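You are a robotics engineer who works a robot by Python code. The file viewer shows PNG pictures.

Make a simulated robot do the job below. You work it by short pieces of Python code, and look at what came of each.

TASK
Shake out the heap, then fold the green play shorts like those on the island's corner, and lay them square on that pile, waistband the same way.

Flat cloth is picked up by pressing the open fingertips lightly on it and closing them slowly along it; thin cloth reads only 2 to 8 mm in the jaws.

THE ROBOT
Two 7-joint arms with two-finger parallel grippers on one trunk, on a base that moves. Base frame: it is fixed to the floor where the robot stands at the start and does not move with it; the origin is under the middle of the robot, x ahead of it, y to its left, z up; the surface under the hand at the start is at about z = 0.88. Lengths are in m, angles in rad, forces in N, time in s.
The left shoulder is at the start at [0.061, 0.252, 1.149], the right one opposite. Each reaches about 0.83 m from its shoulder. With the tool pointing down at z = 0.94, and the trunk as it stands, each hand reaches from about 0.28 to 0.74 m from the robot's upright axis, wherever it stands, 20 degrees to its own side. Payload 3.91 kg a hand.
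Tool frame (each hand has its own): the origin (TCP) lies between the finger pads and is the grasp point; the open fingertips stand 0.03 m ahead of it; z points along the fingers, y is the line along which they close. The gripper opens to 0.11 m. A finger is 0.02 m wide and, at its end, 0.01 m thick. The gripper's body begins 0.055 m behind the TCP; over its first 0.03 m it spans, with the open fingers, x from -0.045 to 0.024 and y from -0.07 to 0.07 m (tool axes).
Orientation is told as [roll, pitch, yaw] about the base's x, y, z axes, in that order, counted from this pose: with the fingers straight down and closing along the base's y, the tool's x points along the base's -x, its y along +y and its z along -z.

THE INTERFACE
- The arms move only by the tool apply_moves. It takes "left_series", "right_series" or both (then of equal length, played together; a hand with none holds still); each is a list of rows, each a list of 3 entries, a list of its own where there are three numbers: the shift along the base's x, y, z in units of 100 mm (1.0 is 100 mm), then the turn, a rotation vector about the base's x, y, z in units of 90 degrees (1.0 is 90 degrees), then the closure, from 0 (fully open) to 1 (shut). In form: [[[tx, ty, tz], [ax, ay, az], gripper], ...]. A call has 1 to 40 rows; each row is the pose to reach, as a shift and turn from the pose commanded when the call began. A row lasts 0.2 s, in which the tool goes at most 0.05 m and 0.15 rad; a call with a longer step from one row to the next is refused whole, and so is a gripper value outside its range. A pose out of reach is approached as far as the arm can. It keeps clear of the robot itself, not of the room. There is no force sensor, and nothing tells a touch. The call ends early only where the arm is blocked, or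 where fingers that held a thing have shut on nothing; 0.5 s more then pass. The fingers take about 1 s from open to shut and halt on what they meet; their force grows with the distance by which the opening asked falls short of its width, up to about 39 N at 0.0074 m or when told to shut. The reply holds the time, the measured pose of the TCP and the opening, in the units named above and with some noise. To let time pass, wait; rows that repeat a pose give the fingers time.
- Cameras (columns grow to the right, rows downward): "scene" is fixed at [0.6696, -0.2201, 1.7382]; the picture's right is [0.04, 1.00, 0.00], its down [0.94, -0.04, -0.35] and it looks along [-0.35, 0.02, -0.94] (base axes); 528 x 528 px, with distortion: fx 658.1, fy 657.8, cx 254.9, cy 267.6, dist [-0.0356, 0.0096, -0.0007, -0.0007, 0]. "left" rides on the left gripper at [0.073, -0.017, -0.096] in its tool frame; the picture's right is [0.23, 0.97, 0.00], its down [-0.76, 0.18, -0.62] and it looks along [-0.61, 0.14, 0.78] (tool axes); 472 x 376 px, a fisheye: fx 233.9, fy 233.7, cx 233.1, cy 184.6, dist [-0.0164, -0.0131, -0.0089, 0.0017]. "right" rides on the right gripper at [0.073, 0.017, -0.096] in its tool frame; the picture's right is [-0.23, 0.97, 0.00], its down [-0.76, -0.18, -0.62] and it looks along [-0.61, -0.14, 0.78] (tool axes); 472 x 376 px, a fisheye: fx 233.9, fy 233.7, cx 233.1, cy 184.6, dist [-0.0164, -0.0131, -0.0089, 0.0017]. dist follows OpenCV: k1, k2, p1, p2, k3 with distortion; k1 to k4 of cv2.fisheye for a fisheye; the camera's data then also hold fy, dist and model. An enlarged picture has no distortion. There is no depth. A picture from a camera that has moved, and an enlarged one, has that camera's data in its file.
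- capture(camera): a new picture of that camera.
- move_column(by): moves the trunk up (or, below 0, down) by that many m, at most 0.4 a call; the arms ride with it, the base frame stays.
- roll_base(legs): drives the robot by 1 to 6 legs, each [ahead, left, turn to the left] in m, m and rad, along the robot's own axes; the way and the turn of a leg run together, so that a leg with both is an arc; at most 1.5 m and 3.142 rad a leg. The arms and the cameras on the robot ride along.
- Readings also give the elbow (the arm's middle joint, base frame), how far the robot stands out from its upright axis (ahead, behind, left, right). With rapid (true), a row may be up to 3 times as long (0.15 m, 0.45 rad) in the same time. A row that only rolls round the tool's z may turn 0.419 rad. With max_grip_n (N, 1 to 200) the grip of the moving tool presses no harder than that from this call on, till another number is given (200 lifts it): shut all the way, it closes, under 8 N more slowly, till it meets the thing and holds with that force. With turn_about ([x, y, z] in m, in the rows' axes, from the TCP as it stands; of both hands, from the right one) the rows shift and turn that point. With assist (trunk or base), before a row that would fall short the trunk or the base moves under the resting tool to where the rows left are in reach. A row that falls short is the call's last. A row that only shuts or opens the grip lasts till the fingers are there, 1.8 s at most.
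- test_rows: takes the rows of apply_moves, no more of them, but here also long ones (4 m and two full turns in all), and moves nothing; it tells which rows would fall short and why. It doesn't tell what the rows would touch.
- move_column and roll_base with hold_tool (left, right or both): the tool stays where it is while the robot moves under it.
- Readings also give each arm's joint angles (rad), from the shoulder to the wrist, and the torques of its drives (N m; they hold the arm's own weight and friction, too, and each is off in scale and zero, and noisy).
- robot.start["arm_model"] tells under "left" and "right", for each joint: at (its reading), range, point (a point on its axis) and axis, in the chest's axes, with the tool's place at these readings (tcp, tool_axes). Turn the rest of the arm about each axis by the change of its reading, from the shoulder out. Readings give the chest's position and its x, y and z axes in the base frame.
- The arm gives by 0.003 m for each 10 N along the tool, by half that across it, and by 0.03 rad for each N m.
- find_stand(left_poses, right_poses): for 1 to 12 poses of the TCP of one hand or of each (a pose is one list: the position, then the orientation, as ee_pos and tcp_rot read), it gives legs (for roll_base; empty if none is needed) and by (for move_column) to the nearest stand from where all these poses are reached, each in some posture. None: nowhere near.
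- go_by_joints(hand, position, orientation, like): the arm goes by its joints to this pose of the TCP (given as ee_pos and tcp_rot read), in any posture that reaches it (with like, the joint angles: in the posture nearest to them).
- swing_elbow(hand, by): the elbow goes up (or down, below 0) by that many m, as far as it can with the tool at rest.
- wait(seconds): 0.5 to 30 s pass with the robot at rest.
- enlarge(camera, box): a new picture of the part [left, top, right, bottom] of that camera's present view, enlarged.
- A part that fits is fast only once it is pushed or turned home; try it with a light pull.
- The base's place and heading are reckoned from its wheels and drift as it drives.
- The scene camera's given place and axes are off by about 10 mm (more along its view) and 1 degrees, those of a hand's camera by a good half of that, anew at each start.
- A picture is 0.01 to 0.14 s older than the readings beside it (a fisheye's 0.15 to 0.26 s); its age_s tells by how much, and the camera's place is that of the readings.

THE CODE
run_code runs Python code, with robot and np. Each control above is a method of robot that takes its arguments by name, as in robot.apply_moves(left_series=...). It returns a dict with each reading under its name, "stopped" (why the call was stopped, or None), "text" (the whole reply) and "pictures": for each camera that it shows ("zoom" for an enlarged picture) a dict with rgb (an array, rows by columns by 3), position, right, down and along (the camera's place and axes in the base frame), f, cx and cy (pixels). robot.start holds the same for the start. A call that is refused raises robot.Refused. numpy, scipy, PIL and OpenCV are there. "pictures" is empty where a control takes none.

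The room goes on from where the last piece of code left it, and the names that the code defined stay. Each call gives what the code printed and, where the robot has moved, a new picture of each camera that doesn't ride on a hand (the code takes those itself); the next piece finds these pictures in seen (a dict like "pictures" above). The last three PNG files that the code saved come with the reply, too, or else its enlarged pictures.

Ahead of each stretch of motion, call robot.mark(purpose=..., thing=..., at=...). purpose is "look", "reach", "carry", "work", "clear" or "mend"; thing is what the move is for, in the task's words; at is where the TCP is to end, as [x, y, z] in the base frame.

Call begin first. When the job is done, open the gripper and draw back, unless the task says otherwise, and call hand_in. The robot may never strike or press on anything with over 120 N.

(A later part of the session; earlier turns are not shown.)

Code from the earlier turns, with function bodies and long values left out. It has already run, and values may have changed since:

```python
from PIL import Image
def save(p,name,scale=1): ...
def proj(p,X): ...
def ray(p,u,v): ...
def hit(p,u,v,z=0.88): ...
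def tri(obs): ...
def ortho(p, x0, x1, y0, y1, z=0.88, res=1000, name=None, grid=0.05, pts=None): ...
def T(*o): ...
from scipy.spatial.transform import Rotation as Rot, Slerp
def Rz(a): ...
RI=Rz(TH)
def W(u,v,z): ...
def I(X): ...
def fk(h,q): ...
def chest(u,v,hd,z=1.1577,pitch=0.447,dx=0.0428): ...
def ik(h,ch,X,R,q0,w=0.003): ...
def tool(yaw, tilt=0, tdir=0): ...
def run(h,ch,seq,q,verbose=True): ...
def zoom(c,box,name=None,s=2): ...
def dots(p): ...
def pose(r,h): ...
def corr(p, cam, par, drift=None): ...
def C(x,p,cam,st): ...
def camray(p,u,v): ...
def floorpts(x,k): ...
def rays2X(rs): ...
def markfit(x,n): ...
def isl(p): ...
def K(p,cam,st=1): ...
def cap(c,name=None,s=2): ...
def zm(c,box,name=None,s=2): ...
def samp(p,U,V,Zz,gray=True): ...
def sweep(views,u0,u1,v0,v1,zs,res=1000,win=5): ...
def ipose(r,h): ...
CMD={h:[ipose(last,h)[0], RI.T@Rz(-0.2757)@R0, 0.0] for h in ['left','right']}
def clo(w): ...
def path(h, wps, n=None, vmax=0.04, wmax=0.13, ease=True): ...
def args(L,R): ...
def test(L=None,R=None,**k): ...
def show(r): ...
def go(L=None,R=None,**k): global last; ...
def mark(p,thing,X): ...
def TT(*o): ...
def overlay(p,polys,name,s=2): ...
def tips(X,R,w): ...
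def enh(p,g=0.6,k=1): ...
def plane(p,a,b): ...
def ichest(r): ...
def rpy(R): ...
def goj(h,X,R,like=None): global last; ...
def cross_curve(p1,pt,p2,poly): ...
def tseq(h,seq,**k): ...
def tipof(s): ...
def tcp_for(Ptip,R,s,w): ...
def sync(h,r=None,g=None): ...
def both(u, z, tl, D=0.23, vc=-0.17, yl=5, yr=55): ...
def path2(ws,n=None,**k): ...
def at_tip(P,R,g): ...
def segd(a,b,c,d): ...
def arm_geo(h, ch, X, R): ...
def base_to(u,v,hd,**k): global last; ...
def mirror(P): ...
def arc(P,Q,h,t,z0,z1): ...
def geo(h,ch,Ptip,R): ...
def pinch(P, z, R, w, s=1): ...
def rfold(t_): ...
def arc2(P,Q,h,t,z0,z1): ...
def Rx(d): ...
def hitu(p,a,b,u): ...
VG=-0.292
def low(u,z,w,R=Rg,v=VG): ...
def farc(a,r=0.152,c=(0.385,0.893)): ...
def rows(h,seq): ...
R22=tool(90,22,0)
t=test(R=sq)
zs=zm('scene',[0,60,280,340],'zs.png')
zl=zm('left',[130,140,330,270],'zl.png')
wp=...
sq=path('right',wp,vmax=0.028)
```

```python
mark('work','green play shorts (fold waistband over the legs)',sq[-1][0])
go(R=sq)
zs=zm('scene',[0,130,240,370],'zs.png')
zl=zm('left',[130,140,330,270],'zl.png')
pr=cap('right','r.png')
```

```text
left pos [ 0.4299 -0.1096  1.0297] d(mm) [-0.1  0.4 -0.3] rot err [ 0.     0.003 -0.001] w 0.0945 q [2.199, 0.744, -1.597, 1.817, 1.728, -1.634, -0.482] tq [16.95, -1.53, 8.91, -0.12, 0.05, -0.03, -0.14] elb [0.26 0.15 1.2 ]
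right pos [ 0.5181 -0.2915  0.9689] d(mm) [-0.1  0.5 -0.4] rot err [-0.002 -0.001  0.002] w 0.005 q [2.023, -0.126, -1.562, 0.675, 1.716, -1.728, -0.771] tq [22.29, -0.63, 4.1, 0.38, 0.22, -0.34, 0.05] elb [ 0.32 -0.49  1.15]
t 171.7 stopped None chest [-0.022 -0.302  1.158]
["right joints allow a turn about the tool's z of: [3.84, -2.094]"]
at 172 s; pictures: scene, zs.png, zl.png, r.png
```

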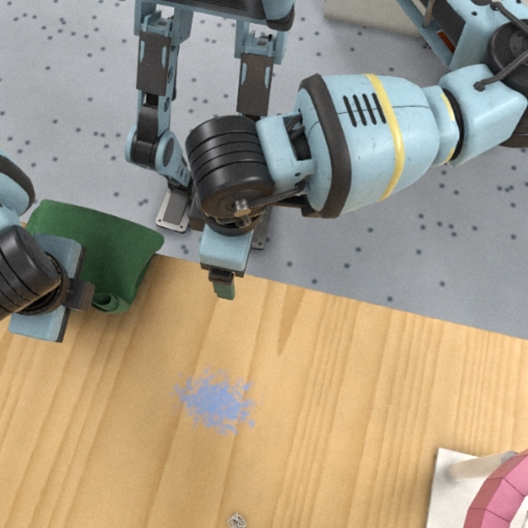

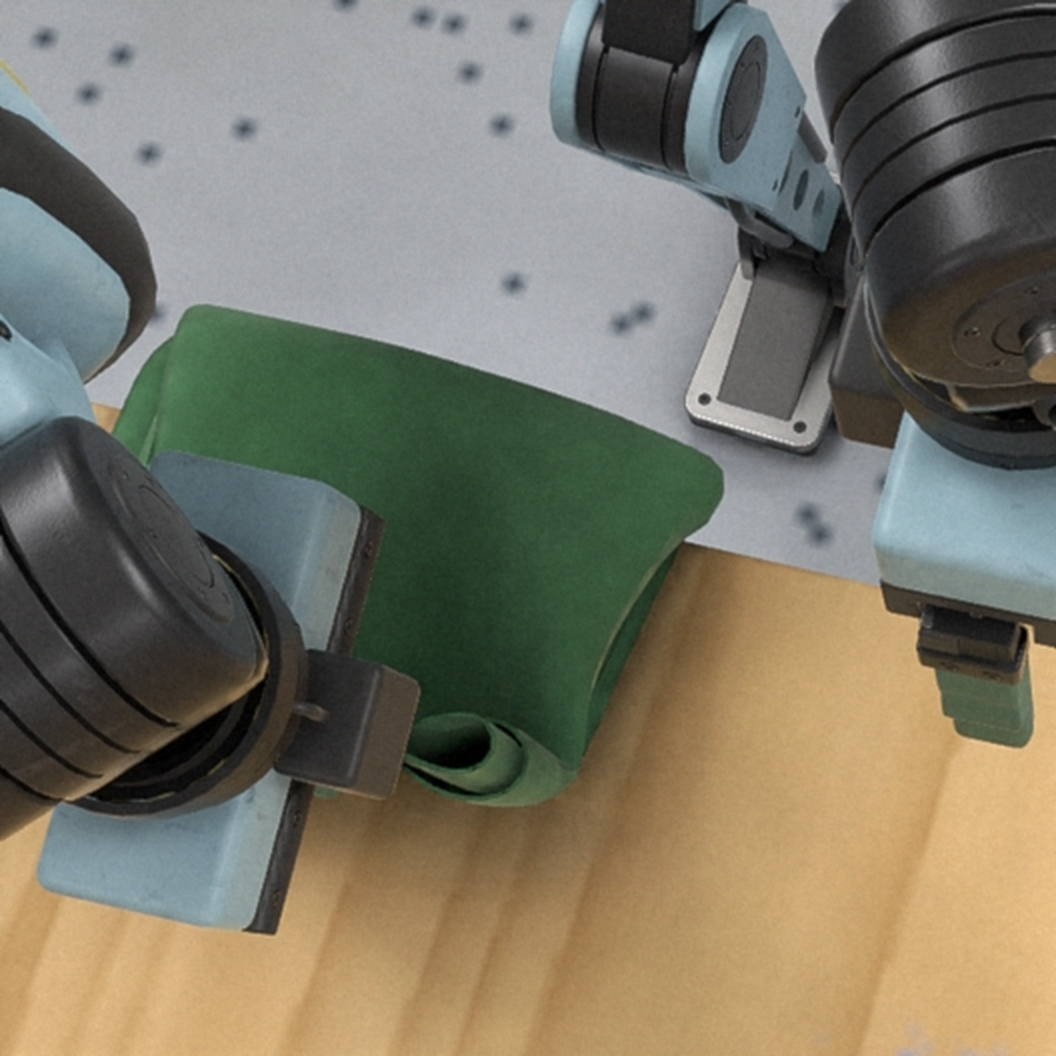

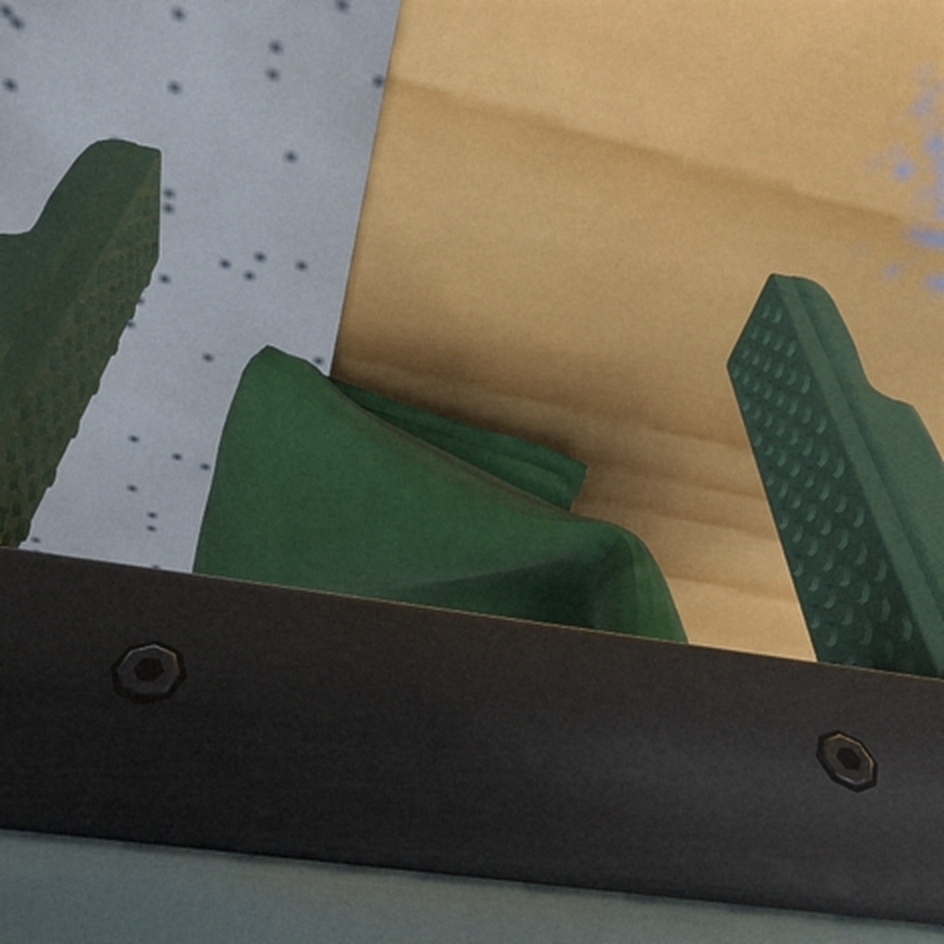

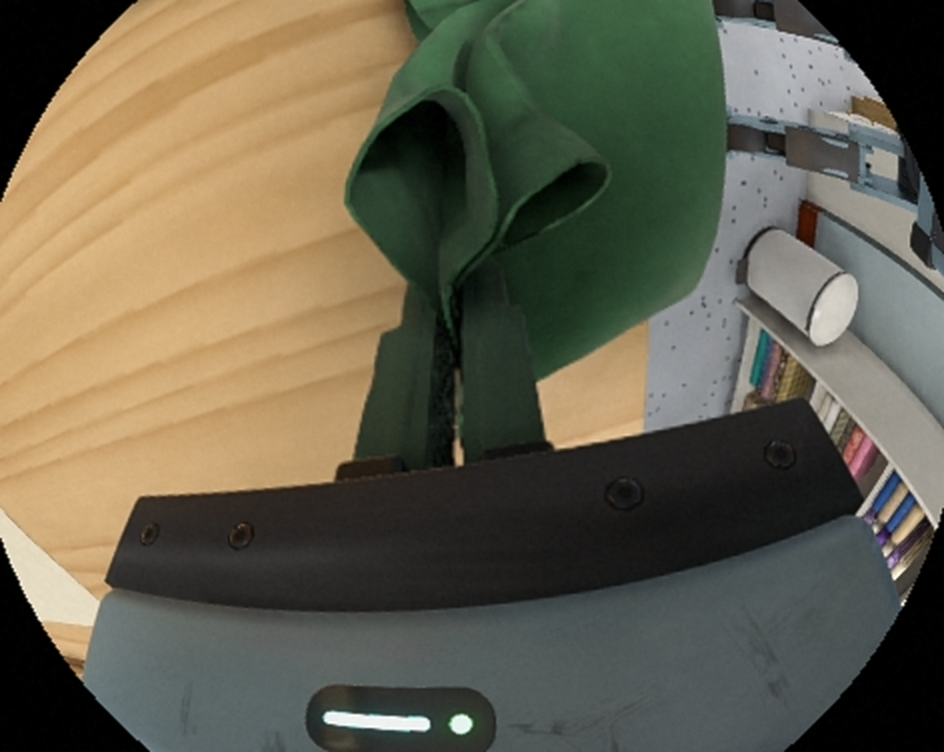

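```python
print('corner',TT((zs,718,472),(zl,268,347)), TT((zs,718,472),(pr,698,288)))
print('hem in',np.round(hit(zl,587/2,466/2,0.889),3))
for z in (0.89,0.90,0.91):
    print(z,[np.round(hit(zs,x/2,y/2,z),3)[:2] for x,y in [(195,305),(330,328),(480,368),(620,418),(715,465)]])
print('fold in right cam',[np.round(hit(pr,x/2,y/2,0.9),3)[:2] for x,y in [(714,5),(727,130),(715,240)]])
print('edge',np.round(hit(zs,690/2,543/2,0.876),3),np.round(hit(zs,95/2,404/2,0.876),3),np.round(hit(pr,648/2,330/2,0.876),3))
```

```text
corner (array([ 0.3874, -0.2235,  0.8876]), [array([0.1, 0.4]), array([-0.4,  0.2])]) (array([ 0.3846, -0.2251,  0.8835]), [array([-0.2, -1.6]), array([-0.9,  0.3])])
hem in [ 0.498 -0.249  0.889]
0.89 [array([ 0.37 , -0.403]), array([ 0.368, -0.358]), array([ 0.371, -0.307]), array([ 0.377, -0.258]), array([ 0.386, -0.224])]
0.9 [array([ 0.374, -0.398]), array([ 0.372, -0.354]), array([ 0.375, -0.303]), array([ 0.381, -0.255]), array([ 0.39 , -0.222])]
0.91 [array([ 0.378, -0.394]), array([ 0.376, -0.35 ]), array([ 0.379, -0.3  ]), array([ 0.385, -0.253]), array([ 0.394, -0.22 ])]
fold in right cam [array([ 0.377, -0.373]), array([ 0.378, -0.314]), array([ 0.386, -0.261])]
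edge [ 0.409 -0.228  0.876] [ 0.406 -0.429  0.876] [ 0.411 -0.201  0.876]
at 172 s; pictures: none, as the robot has not moved
```

```python
sq=path('right',[at_tip((0.529,VG,0.898),tool(90,-8,0),1.0)],n=3)
save_cmd=[CMD['right'][0].copy(),CMD['right'][1].copy(),CMD['right'][2]]
rel=[at_tip((0.535,VG,0.898),tool(90,-6,0),clo(0.016)),at_tip((0.544,VG,0.898),tool(90,-3,0),clo(0.032)),at_tip((0.553,VG,0.899),tool(90,0,0),clo(0.048)),at_tip((0.560,VG,0.901),tool(90,2,0),clo(0.06)),
     at_tip((0.568,VG,0.908),tool(90,5,0),clo(0.06)),at_tip((0.576,VG,0.922),tool(90,8,0),clo(0.06)),at_tip((0.578,VG,0.945),tool(90,12,0),clo(0.06)),at_tip((0.568,VG,0.972),tool(90,16,0),clo(0.06)),at_tip((0.552,VG,0.99),tool(90,20,0),clo(0.06))]
t=test(R=sq+rel)
if 'every row' in t['text']:
    mark('work','green play shorts (fold waistband over the legs)',sq[-1][0])
    go(R=sq)
    mark('clear','green play shorts',rel[-1][0])
    go(R=rel)
zs=zm('scene',[0,130,240,370],'zs.png')
zl=zm('left',[130,140,330,270],'zl.png')
pr=cap('right','r.png')
```

```text
every row is in reach
left pos [ 0.43   -0.1098  1.0299] d(mm) [-0.   0.2 -0.1] rot err [ 0.     0.003 -0.001] w 0.0945 q [2.203, 0.744, -1.595, 1.819, 1.73, -1.635, -0.482] tq [16.4, -2.2, 8.91, -0.37, -0.03, -0.02, -0.09] elb [0.26 0.15 1.2 ]
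right pos [ 0.5332 -0.2924  0.9273] d(mm) [ 0.  -0.4 -0.4] rot err [ 0.005  0.001 -0.007] w 0.005 q [1.984, -0.133, -1.641, 0.651, 1.703, -1.6, -0.796] tq [22.71, -0.95, 4.15, -0.06, 0.06, -0.19, 0.05] elb [ 0.32 -0.49  1.13]
t 172.7 stopped None chest [-0.022 -0.303  1.157]
["right joints allow a turn about the tool's z of: [3.84, -2.094]"]
left pos [ 0.4304 -0.1094  1.0296] d(mm) [ 0.4  0.6 -0.4] rot err [ 0.     0.005 -0.001] w 0.0945 q [2.197, 0.744, -1.597, 1.817, 1.728, -1.634, -0.482] tq [16.94, -2.42, 9.16, 0.02, 0.05, -0.1, -0.15] elb [0.26 0.15 1.2 ]
right pos [ 0.542  -0.2916  1.0186] d(mm) [0.3 0.4 0.4] rot err [ 0.003  0.    -0.004] w 0.0601 q [2.194, 0.089, -1.691, 1.258, 1.45, -1.382, -0.389] tq [21.41, 0.53, 6.28, -2.21, -0.33, 0.04, 0.04] elb [ 0.32 -0.56  1.2 ]
t 175.2 stopped None chest [-0.022 -0.302  1.158]
["right joints allow a turn about the tool's z of: [4.014, -2.618]"]
at 175 s; pictures: scene, zs.png, zl.png, r.png
```

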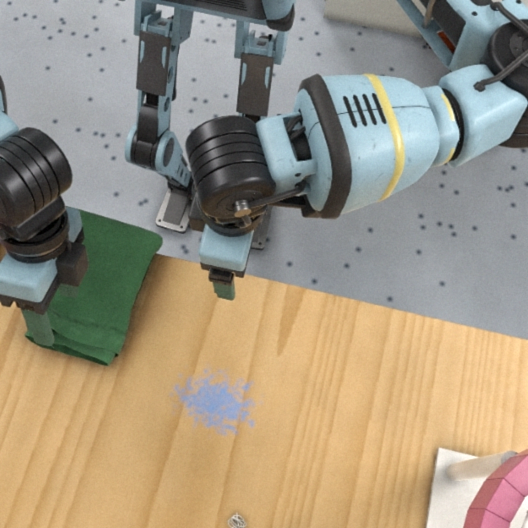

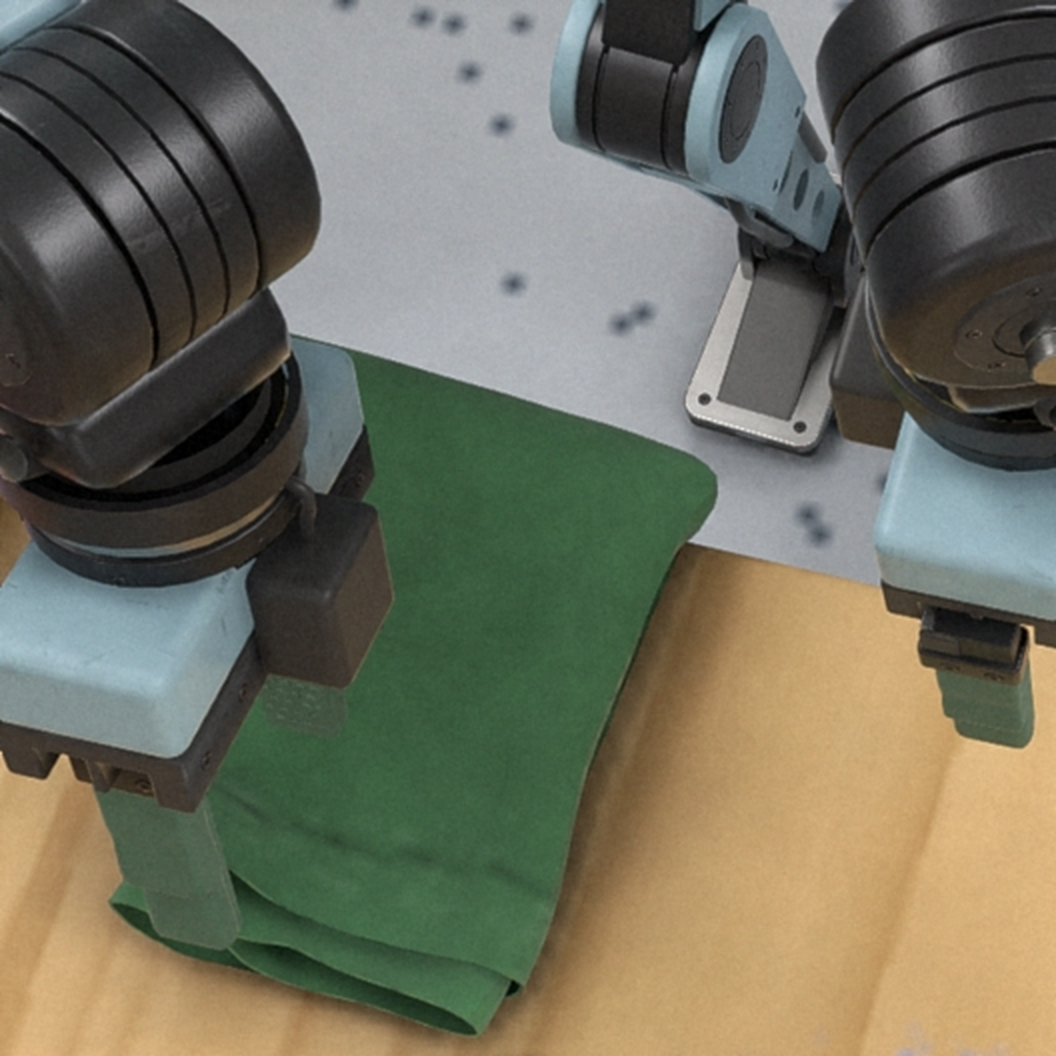

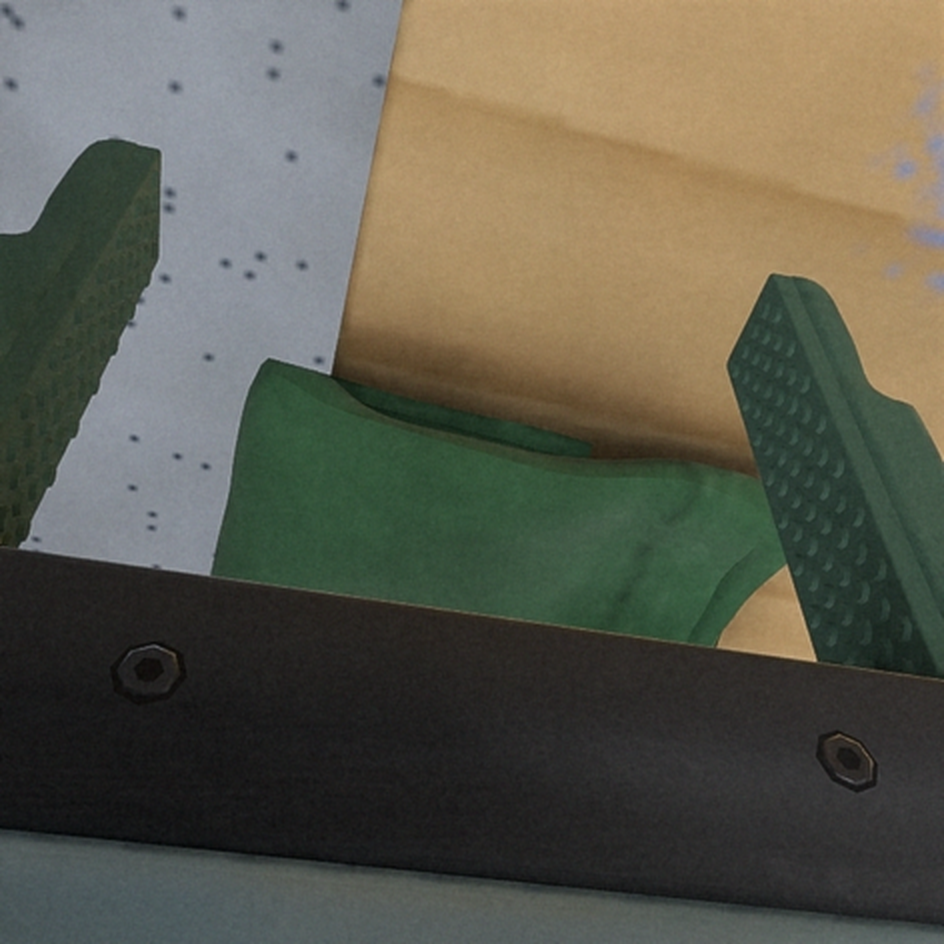

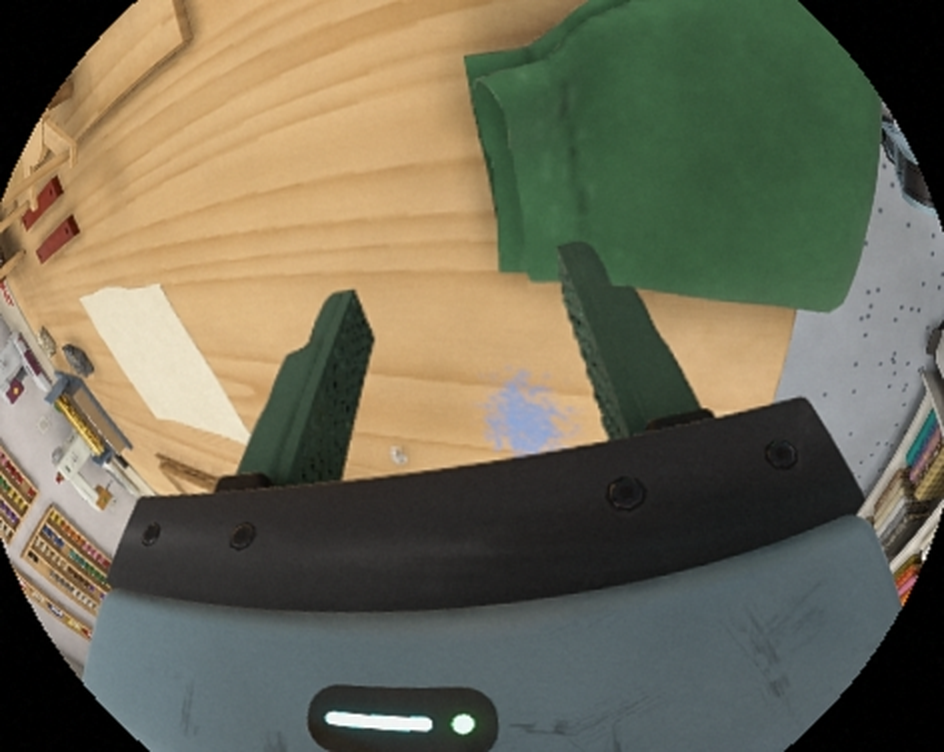

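```python
a=ortho(zs,0.34,0.62,-0.46,-0.18,z=0.892,res=2000)
b=ortho(pr,0.34,0.62,-0.46,-0.18,z=0.892,res=2000)
c=ortho(zl,0.34,0.62,-0.46,-0.18,z=0.892,res=2000)
im=Image.new('RGB',(a.width*3,a.height)); [im.paste(x,(i*a.width,0)) for i,x in enumerate((a,b,c))]; im.save('o.png')
def Rin(h,tilt,yin): return Rz(np.radians(yin))@tool(90 if h=='right' else -90,tilt,0)
VL,VR=-0.256,-0.376
for yl,yr,tl in [(0,0,65),(-8,8,65),(-14,8,65),(-14,8,70)]:
    RL=Rin('left',tl,yl); RR=Rin('right',tl,yr)
    preL=low(0.352,0.866,0.055,RL,VL); preR=low(0.345,0.866,0.055,RR,VR)
    L=path('left',[at_tip((0.375,-0.18,0.965),Rin('left',35,yl/2),clo(0.07)),preL],n=14)
    R=path('right',[at_tip((0.44,-0.35,0.985),Rin('right',38,yr/2),clo(0.06)),at_tip((0.36,-0.372,0.94),Rin('right',58,yr),clo(0.055)),preR],n=14)
    print(yl,yr,tl); test(L=L+[low(0.402,0.866,0.055,RL,VL)],R=R+[low(0.402,0.866,0.055,RR,VR)])
```

```text
0 0 65
every row is in reach
-8 8 65
every row is in reach
-14 8 65
left hand would fall short: row 10 (row 10: joint 4 at its end (1 is at the shoulder); short by 0.01 m and 0.052 rad; another posture of the arm reaches the last pose; with assist the robot looks for a place from which the rows are in reach)
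-14 8 70
left hand would fall short: row 9, 10, 11 (row 9: joint 4 at its end (1 is at the shoulder); short by 0.008 m and 0.052 rad; another posture of the arm reaches the last pose; with assist the robot looks for a place from which the rows are in reach)
at 175 s; pictures: scene, o.png
```

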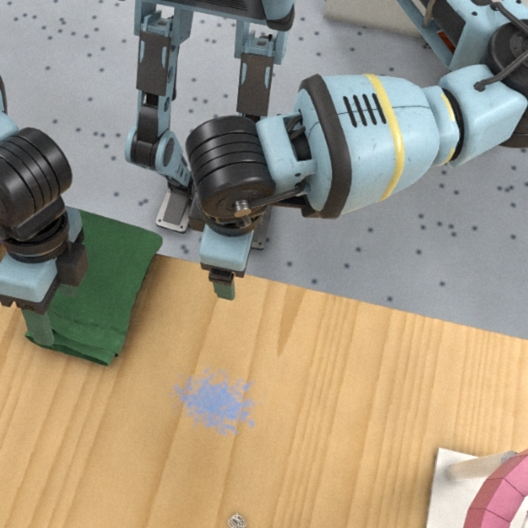

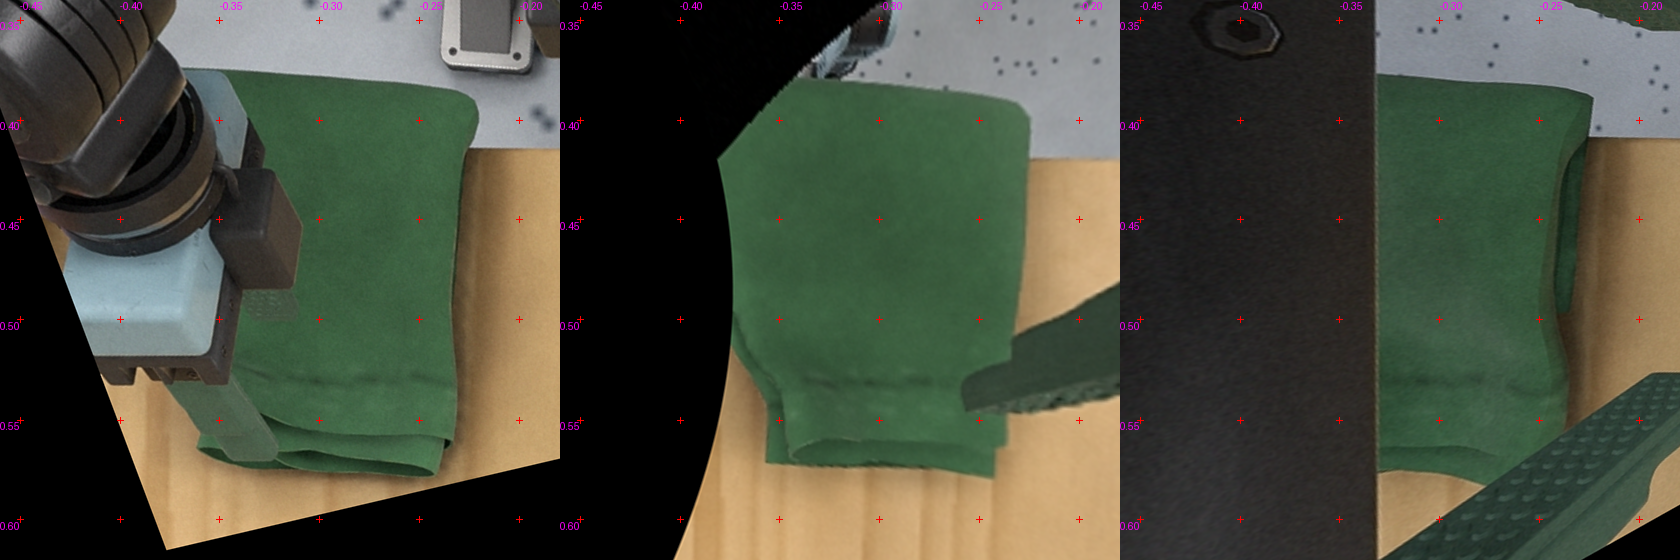

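```python
RL=Rin('left',65,-7); RR=Rin('right',65,1)
preL=low(0.358,0.864,0.055,RL,VL+0.005); preR=low(0.348,0.862,0.055,RR,VR)
L=path('left',[at_tip((0.378,-0.18,0.965),Rin('left',35,-4),clo(0.07)),preL],n=14)
R=path('right',[at_tip((0.44,-0.35,0.985),Rin('right',38,0),clo(0.06)),at_tip((0.362,-0.372,0.94),Rin('right',58,1),clo(0.055)),preR],n=14)
t=test(L=L+[low(0.402,0.866,0.055,RL,VL)],R=R+[low(0.402,0.866,0.055,RR,VR)])
if 'every row' in t['text']:
    mark('reach','folded green play shorts (crease)',low(0.402,0.866,0.055,RR,VR)[0])
    go(L=L,R=R)
zs=zm('scene',[0,130,240,370],'zs.png')
pl=cap('left','l.png')
pr=cap('right','r.png')
```

```text
every row is in reach
left pos [ 0.3424 -0.2486  0.901 ] d(mm) [-0.1  0.5 -0.6] rot err [ 0.005  0.003 -0.   ] w 0.0542 q [1.873, 0.309, -2.124, 2.365, 0.049, -1.868, 0.496] tq [13.49, -1.76, 7.45, 3.71, -0.59, -0.33, -0.26] elb [0.32 0.02 1.09]
right pos [ 0.3321 -0.3758  0.8994] d(mm) [-0.3  0.4 -0.2] rot err [0.002 0.004 0.004] w 0.0542 q [2.053, 0.145, -2.292, 2.377, 0.255, -1.916, 0.822] tq [14.59, -0.03, 4.37, 2.67, -0.45, -0.91, -0.09] elb [ 0.32 -0.58  1.14]
t 178.5 stopped None chest [-0.022 -0.302  1.158]
["left joints allow a turn about the tool's z of: [1.92, -4.014]", "right joints allow a turn about the tool's z of: [4.014, -1.222]"]
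at 179 s; pictures: scene, zs.png, l.png, r.png
```

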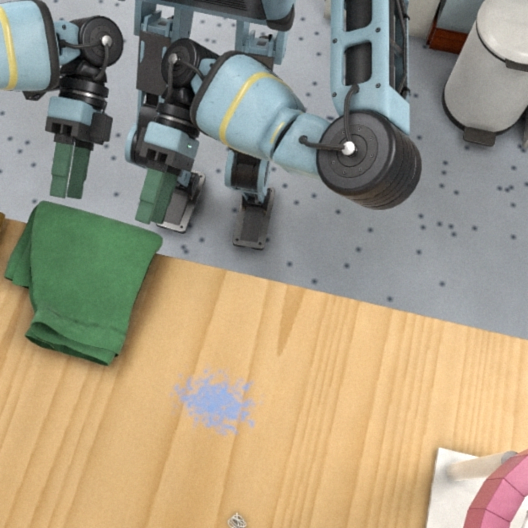

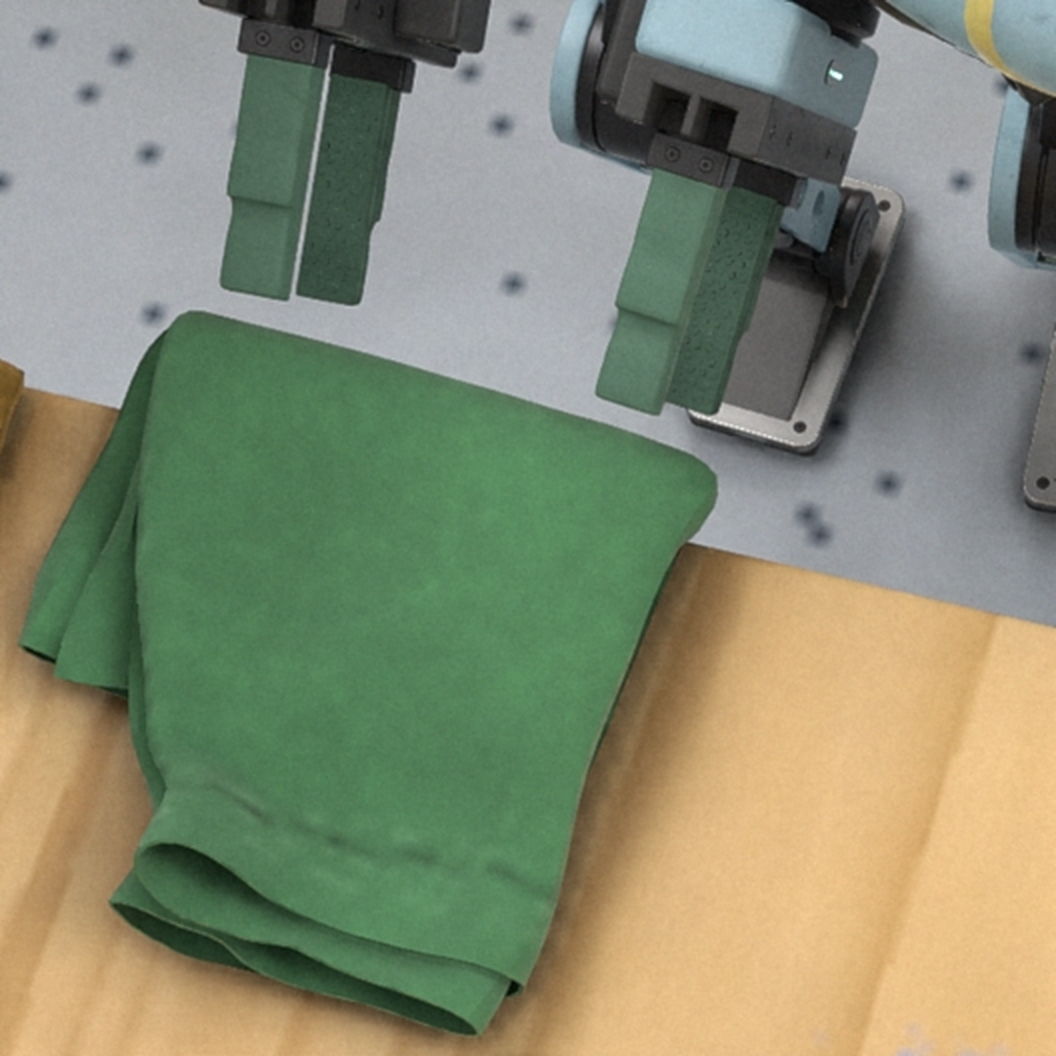

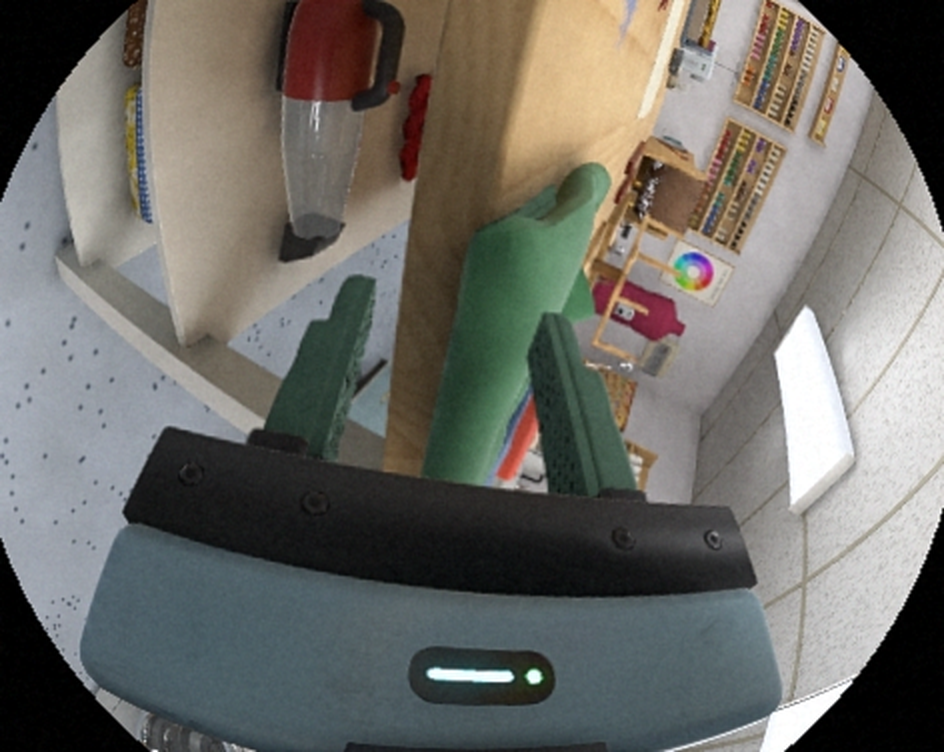

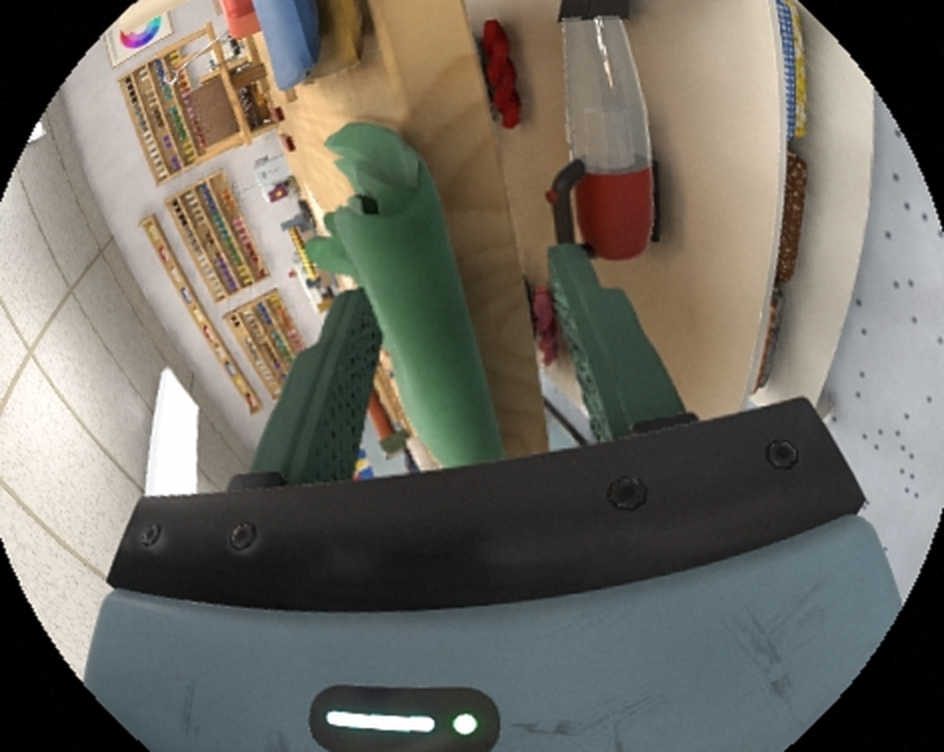

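```python
def hu(p,x,y,u):
    d=ray(p,x/2-.25,y/2-.25); t=(u-p['position'][0])/d[0]; return np.round(p['position']+t*d,4)
print('L cam',np.round(pl['position'],3),'R cam',np.round(pr['position'],3))
print('L under',[hu(pl,x,y,0.392) for x,y in [(468,245),(455,320),(438,400),(422,475)]])
print('L top',[hu(pl,x,y,0.41) for x,y in [(570,290),(525,380),(500,440),(487,480)]])
print('L table bottom edge',[hu(pl,x,y,0.408) for x,y in [(445,20),(412,220),(392,380)]],'top edge',[hu(pl,x,y,0.408) for x,y in [(530,40),(500,170)]])
print('R under',[hu(pr,x,y,0.385) for x,y in [(440,200),(465,300),(487,390),(503,455)]])
print('R top',[hu(pr,x,y,0.40) for x,y in [(335,225),(365,295),(395,375),(440,465)]])
print('R table bottom edge',[hu(pr,x,y,0.408) for x,y in [(468,20),(515,230),(545,430)]],'top edge',[hu(pr,x,y,0.408) for x,y in [(385,20),(408,110)]])
zl=zm('left',[150,50,340,250],'zl.png'); zr=zm('right',[120,0,330,240],'zr.png')
ortho(zs,0.32,0.62,-0.46,-0.18,z=0.895,res=3000,name='o.png');
```

```text
L cam [ 0.256 -0.157  0.928] R cam [ 0.245 -0.445  0.923]
L under [array([ 0.392 , -0.2384,  0.8777]), array([ 0.392 , -0.2726,  0.8786]), array([ 0.392 , -0.3215,  0.8782]), array([ 0.392 , -0.3897,  0.8773])]
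L top [array([ 0.41  , -0.2501,  0.9151]), array([ 0.41  , -0.3031,  0.9109]), array([ 0.41  , -0.3502,  0.91  ]), array([ 0.41  , -0.3901,  0.9115])]
L table bottom edge [array([ 0.408 , -0.1631,  0.8463]), array([ 0.408 , -0.2463,  0.8456]), array([ 0.408 , -0.3433,  0.844 ])] top edge [array([ 0.408 , -0.1644,  0.8776]), array([ 0.408 , -0.2135,  0.8777])]
R under [array([ 0.385 , -0.3962,  0.8776]), array([ 0.385 , -0.3565,  0.8781]), array([ 0.385 , -0.3108,  0.8787]), array([ 0.385, -0.266,  0.879])]
R top [array([ 0.4   , -0.3969,  0.9111]), array([ 0.4   , -0.3672,  0.9101]), array([ 0.4   , -0.3277,  0.911 ]), array([ 0.4   , -0.2637,  0.9081])]
R table bottom edge [array([ 0.408 , -0.4546,  0.8419]), array([ 0.408 , -0.3641,  0.8413]), array([ 0.408 , -0.2383,  0.8429])] top edge [array([ 0.408 , -0.4612,  0.8721]), array([ 0.408 , -0.4256,  0.8728])]
at 179 s; pictures: zl.png, zr.png, o.png
```

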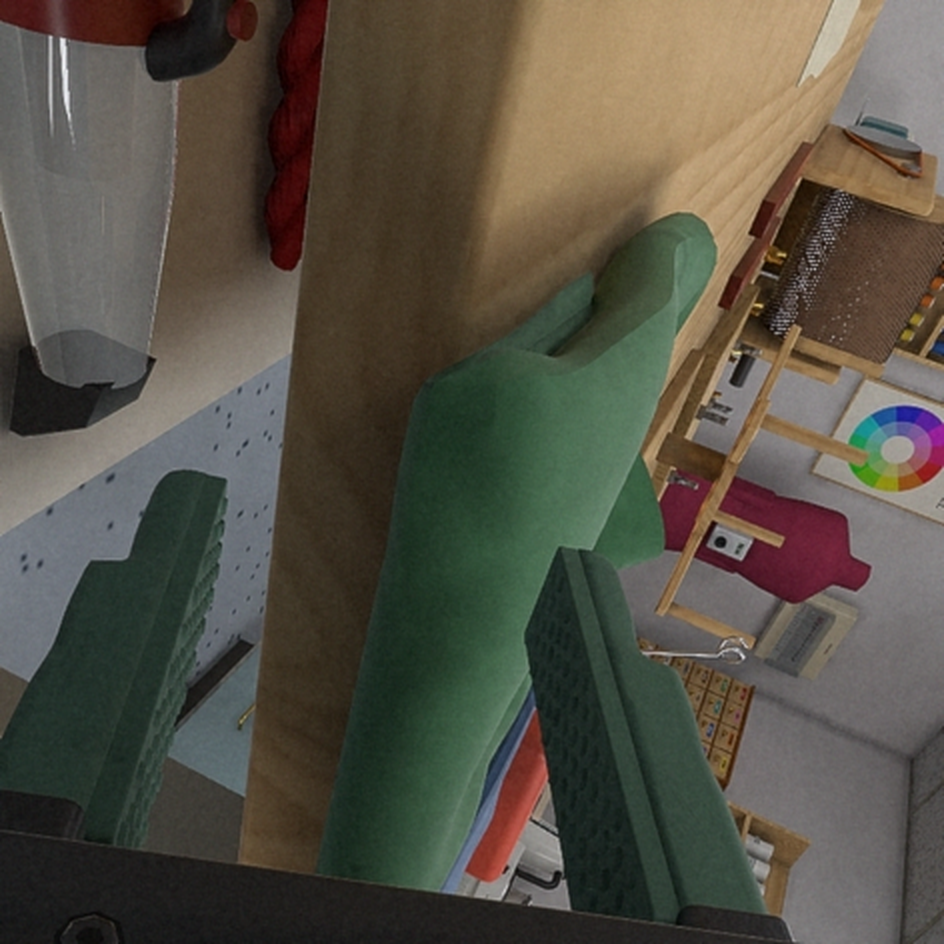

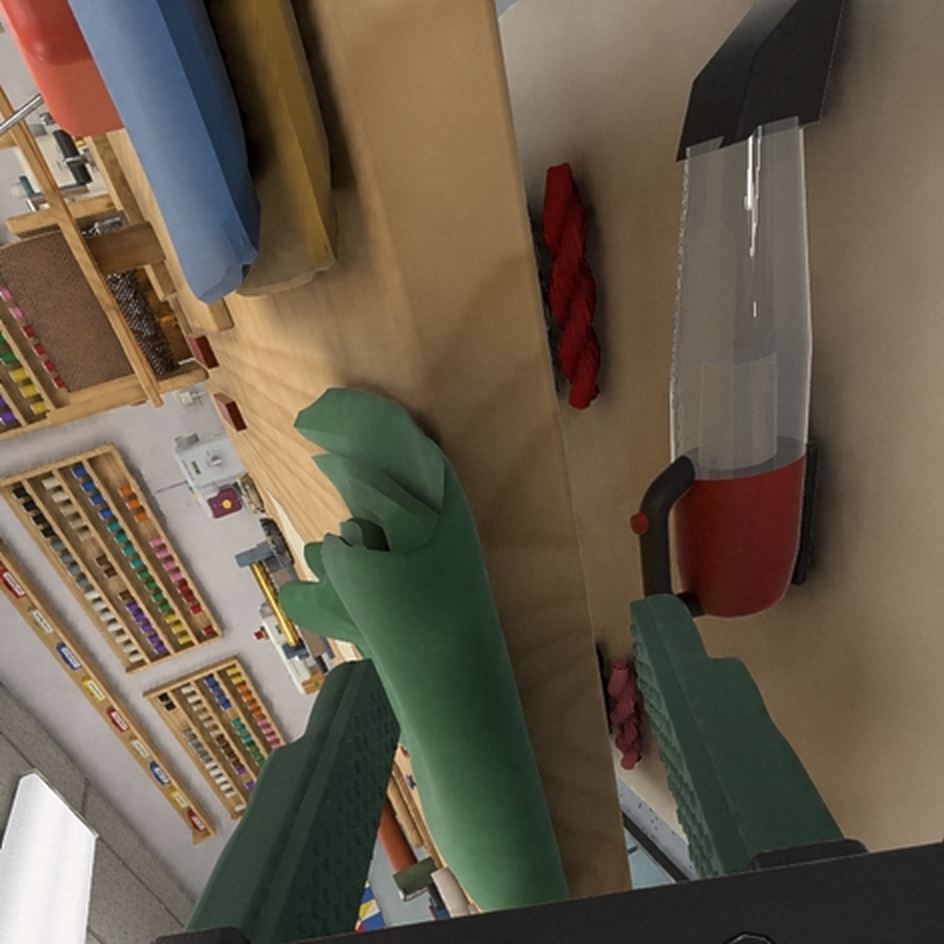

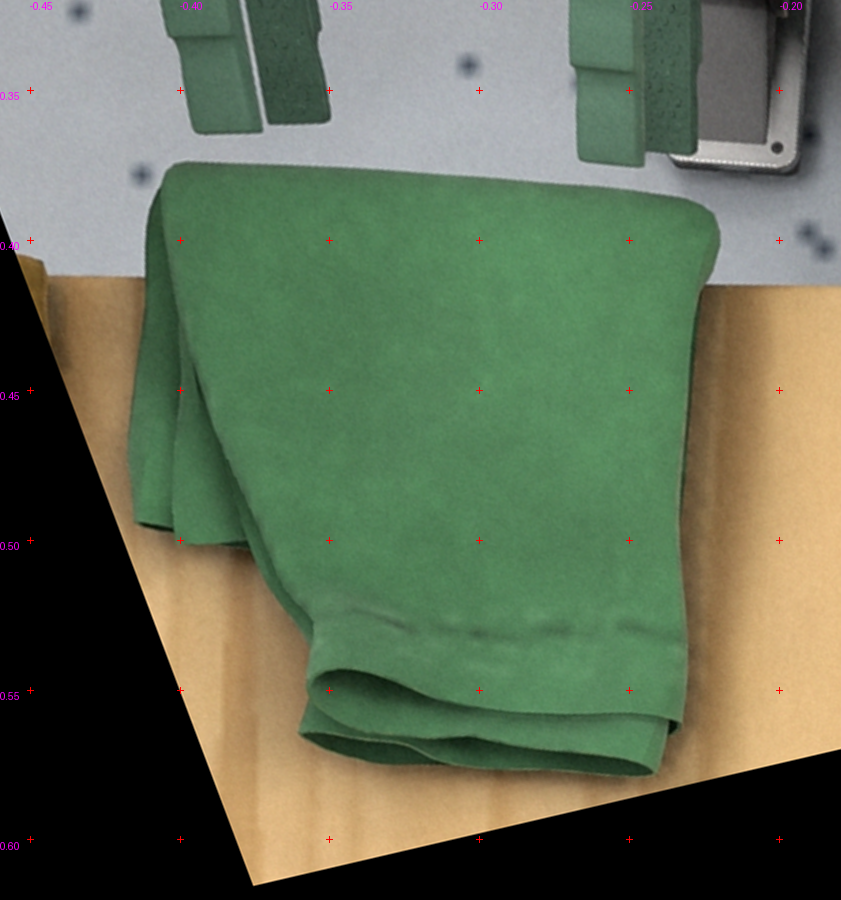

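```python
eL=hit(zs,693/2,411/2,0.864-0.003); eR=hit(zs,330/2,302/2,0.862)
print('lower tips seen at',np.round(eL,4),np.round(eR,4),'edge',np.round(hit(zs,720/2,551/2,0.876),4),np.round(hit(zs,100/2,404/2,0.876),4))
VL=-0.254
inL=low(0.4035,0.869,0.060,RL,VL); inR=low(0.4025,0.866,0.058,RR,VR)
L=path('left',[inL],n=3); R=path('right',[inR],n=3)
t=test(L=L,R=R)
print(np.round(inL[0]+0.03*RL[:,2],4),np.round(inR[0]+0.03*RR[:,2],4))
```

```text
lower tips seen at [ 0.3583 -0.2437  0.861 ] [ 0.3481 -0.3721  0.862 ] edge [ 0.409  -0.2182  0.876 ] [ 0.4056 -0.4273  0.876 ]
every row is in reach
[ 0.4161 -0.2555  0.8962] [ 0.4148 -0.3758  0.8923]
at 179 s; pictures: scene
```

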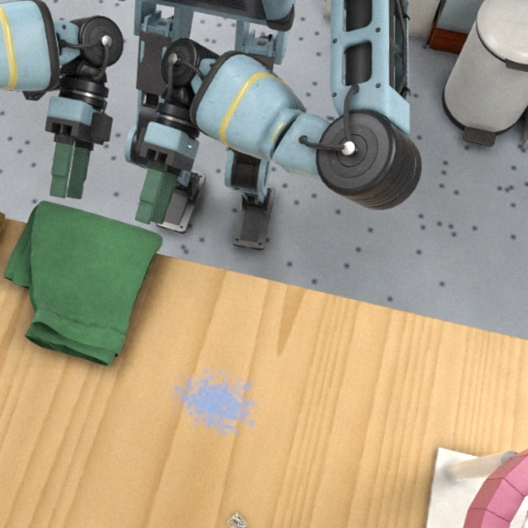

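```python
inL=low(0.403,0.869,0.060,RL,VL); inR=low(0.401,0.866,0.058,RR,VR)
L=path('left',[inL],n=3); R=path('right',[inR],n=3)
mark('reach','folded green play shorts (crease)',inR[0])
go(L=L,R=R)
zl=zm('left',[130,60,340,260],'zl.png'); zr=zm('right',[120,20,330,240],'zr.png'); zs=zm('scene',[0,130,240,370],'zs.png')
```

```text
left pos [ 0.3889 -0.2516  0.9091] d(mm) [0.3 0.6 0.2] rot err [ 0.005  0.003 -0.   ] w 0.0583 q [1.929, 0.358, -2.079, 2.272, 0.098, -1.707, 0.45] tq [14.73, -1.28, 7.76, 3.15, -0.77, -0.48, -0.2] elb [0.32 0.04 1.1 ]
right pos [ 0.3868 -0.3755  0.9054] d(mm) [0.7 0.7 0.4] rot err [-0.     0.003  0.002] w 0.0573 q [2.131, 0.209, -2.279, 2.265, 0.269, -1.719, 0.759] tq [15.68, -0.03, 4.68, 1.91, -0.66, -1.11, -0.05] elb [ 0.32 -0.61  1.17]
t 179.6 stopped None chest [-0.022 -0.302  1.157]
["left joints allow a turn about the tool's z of: [4.189, -4.189]", "right joints allow a turn about the tool's z of: [4.014, -4.189]"]
at 180 s; pictures: scene, zl.png, zr.png, zs.png
```

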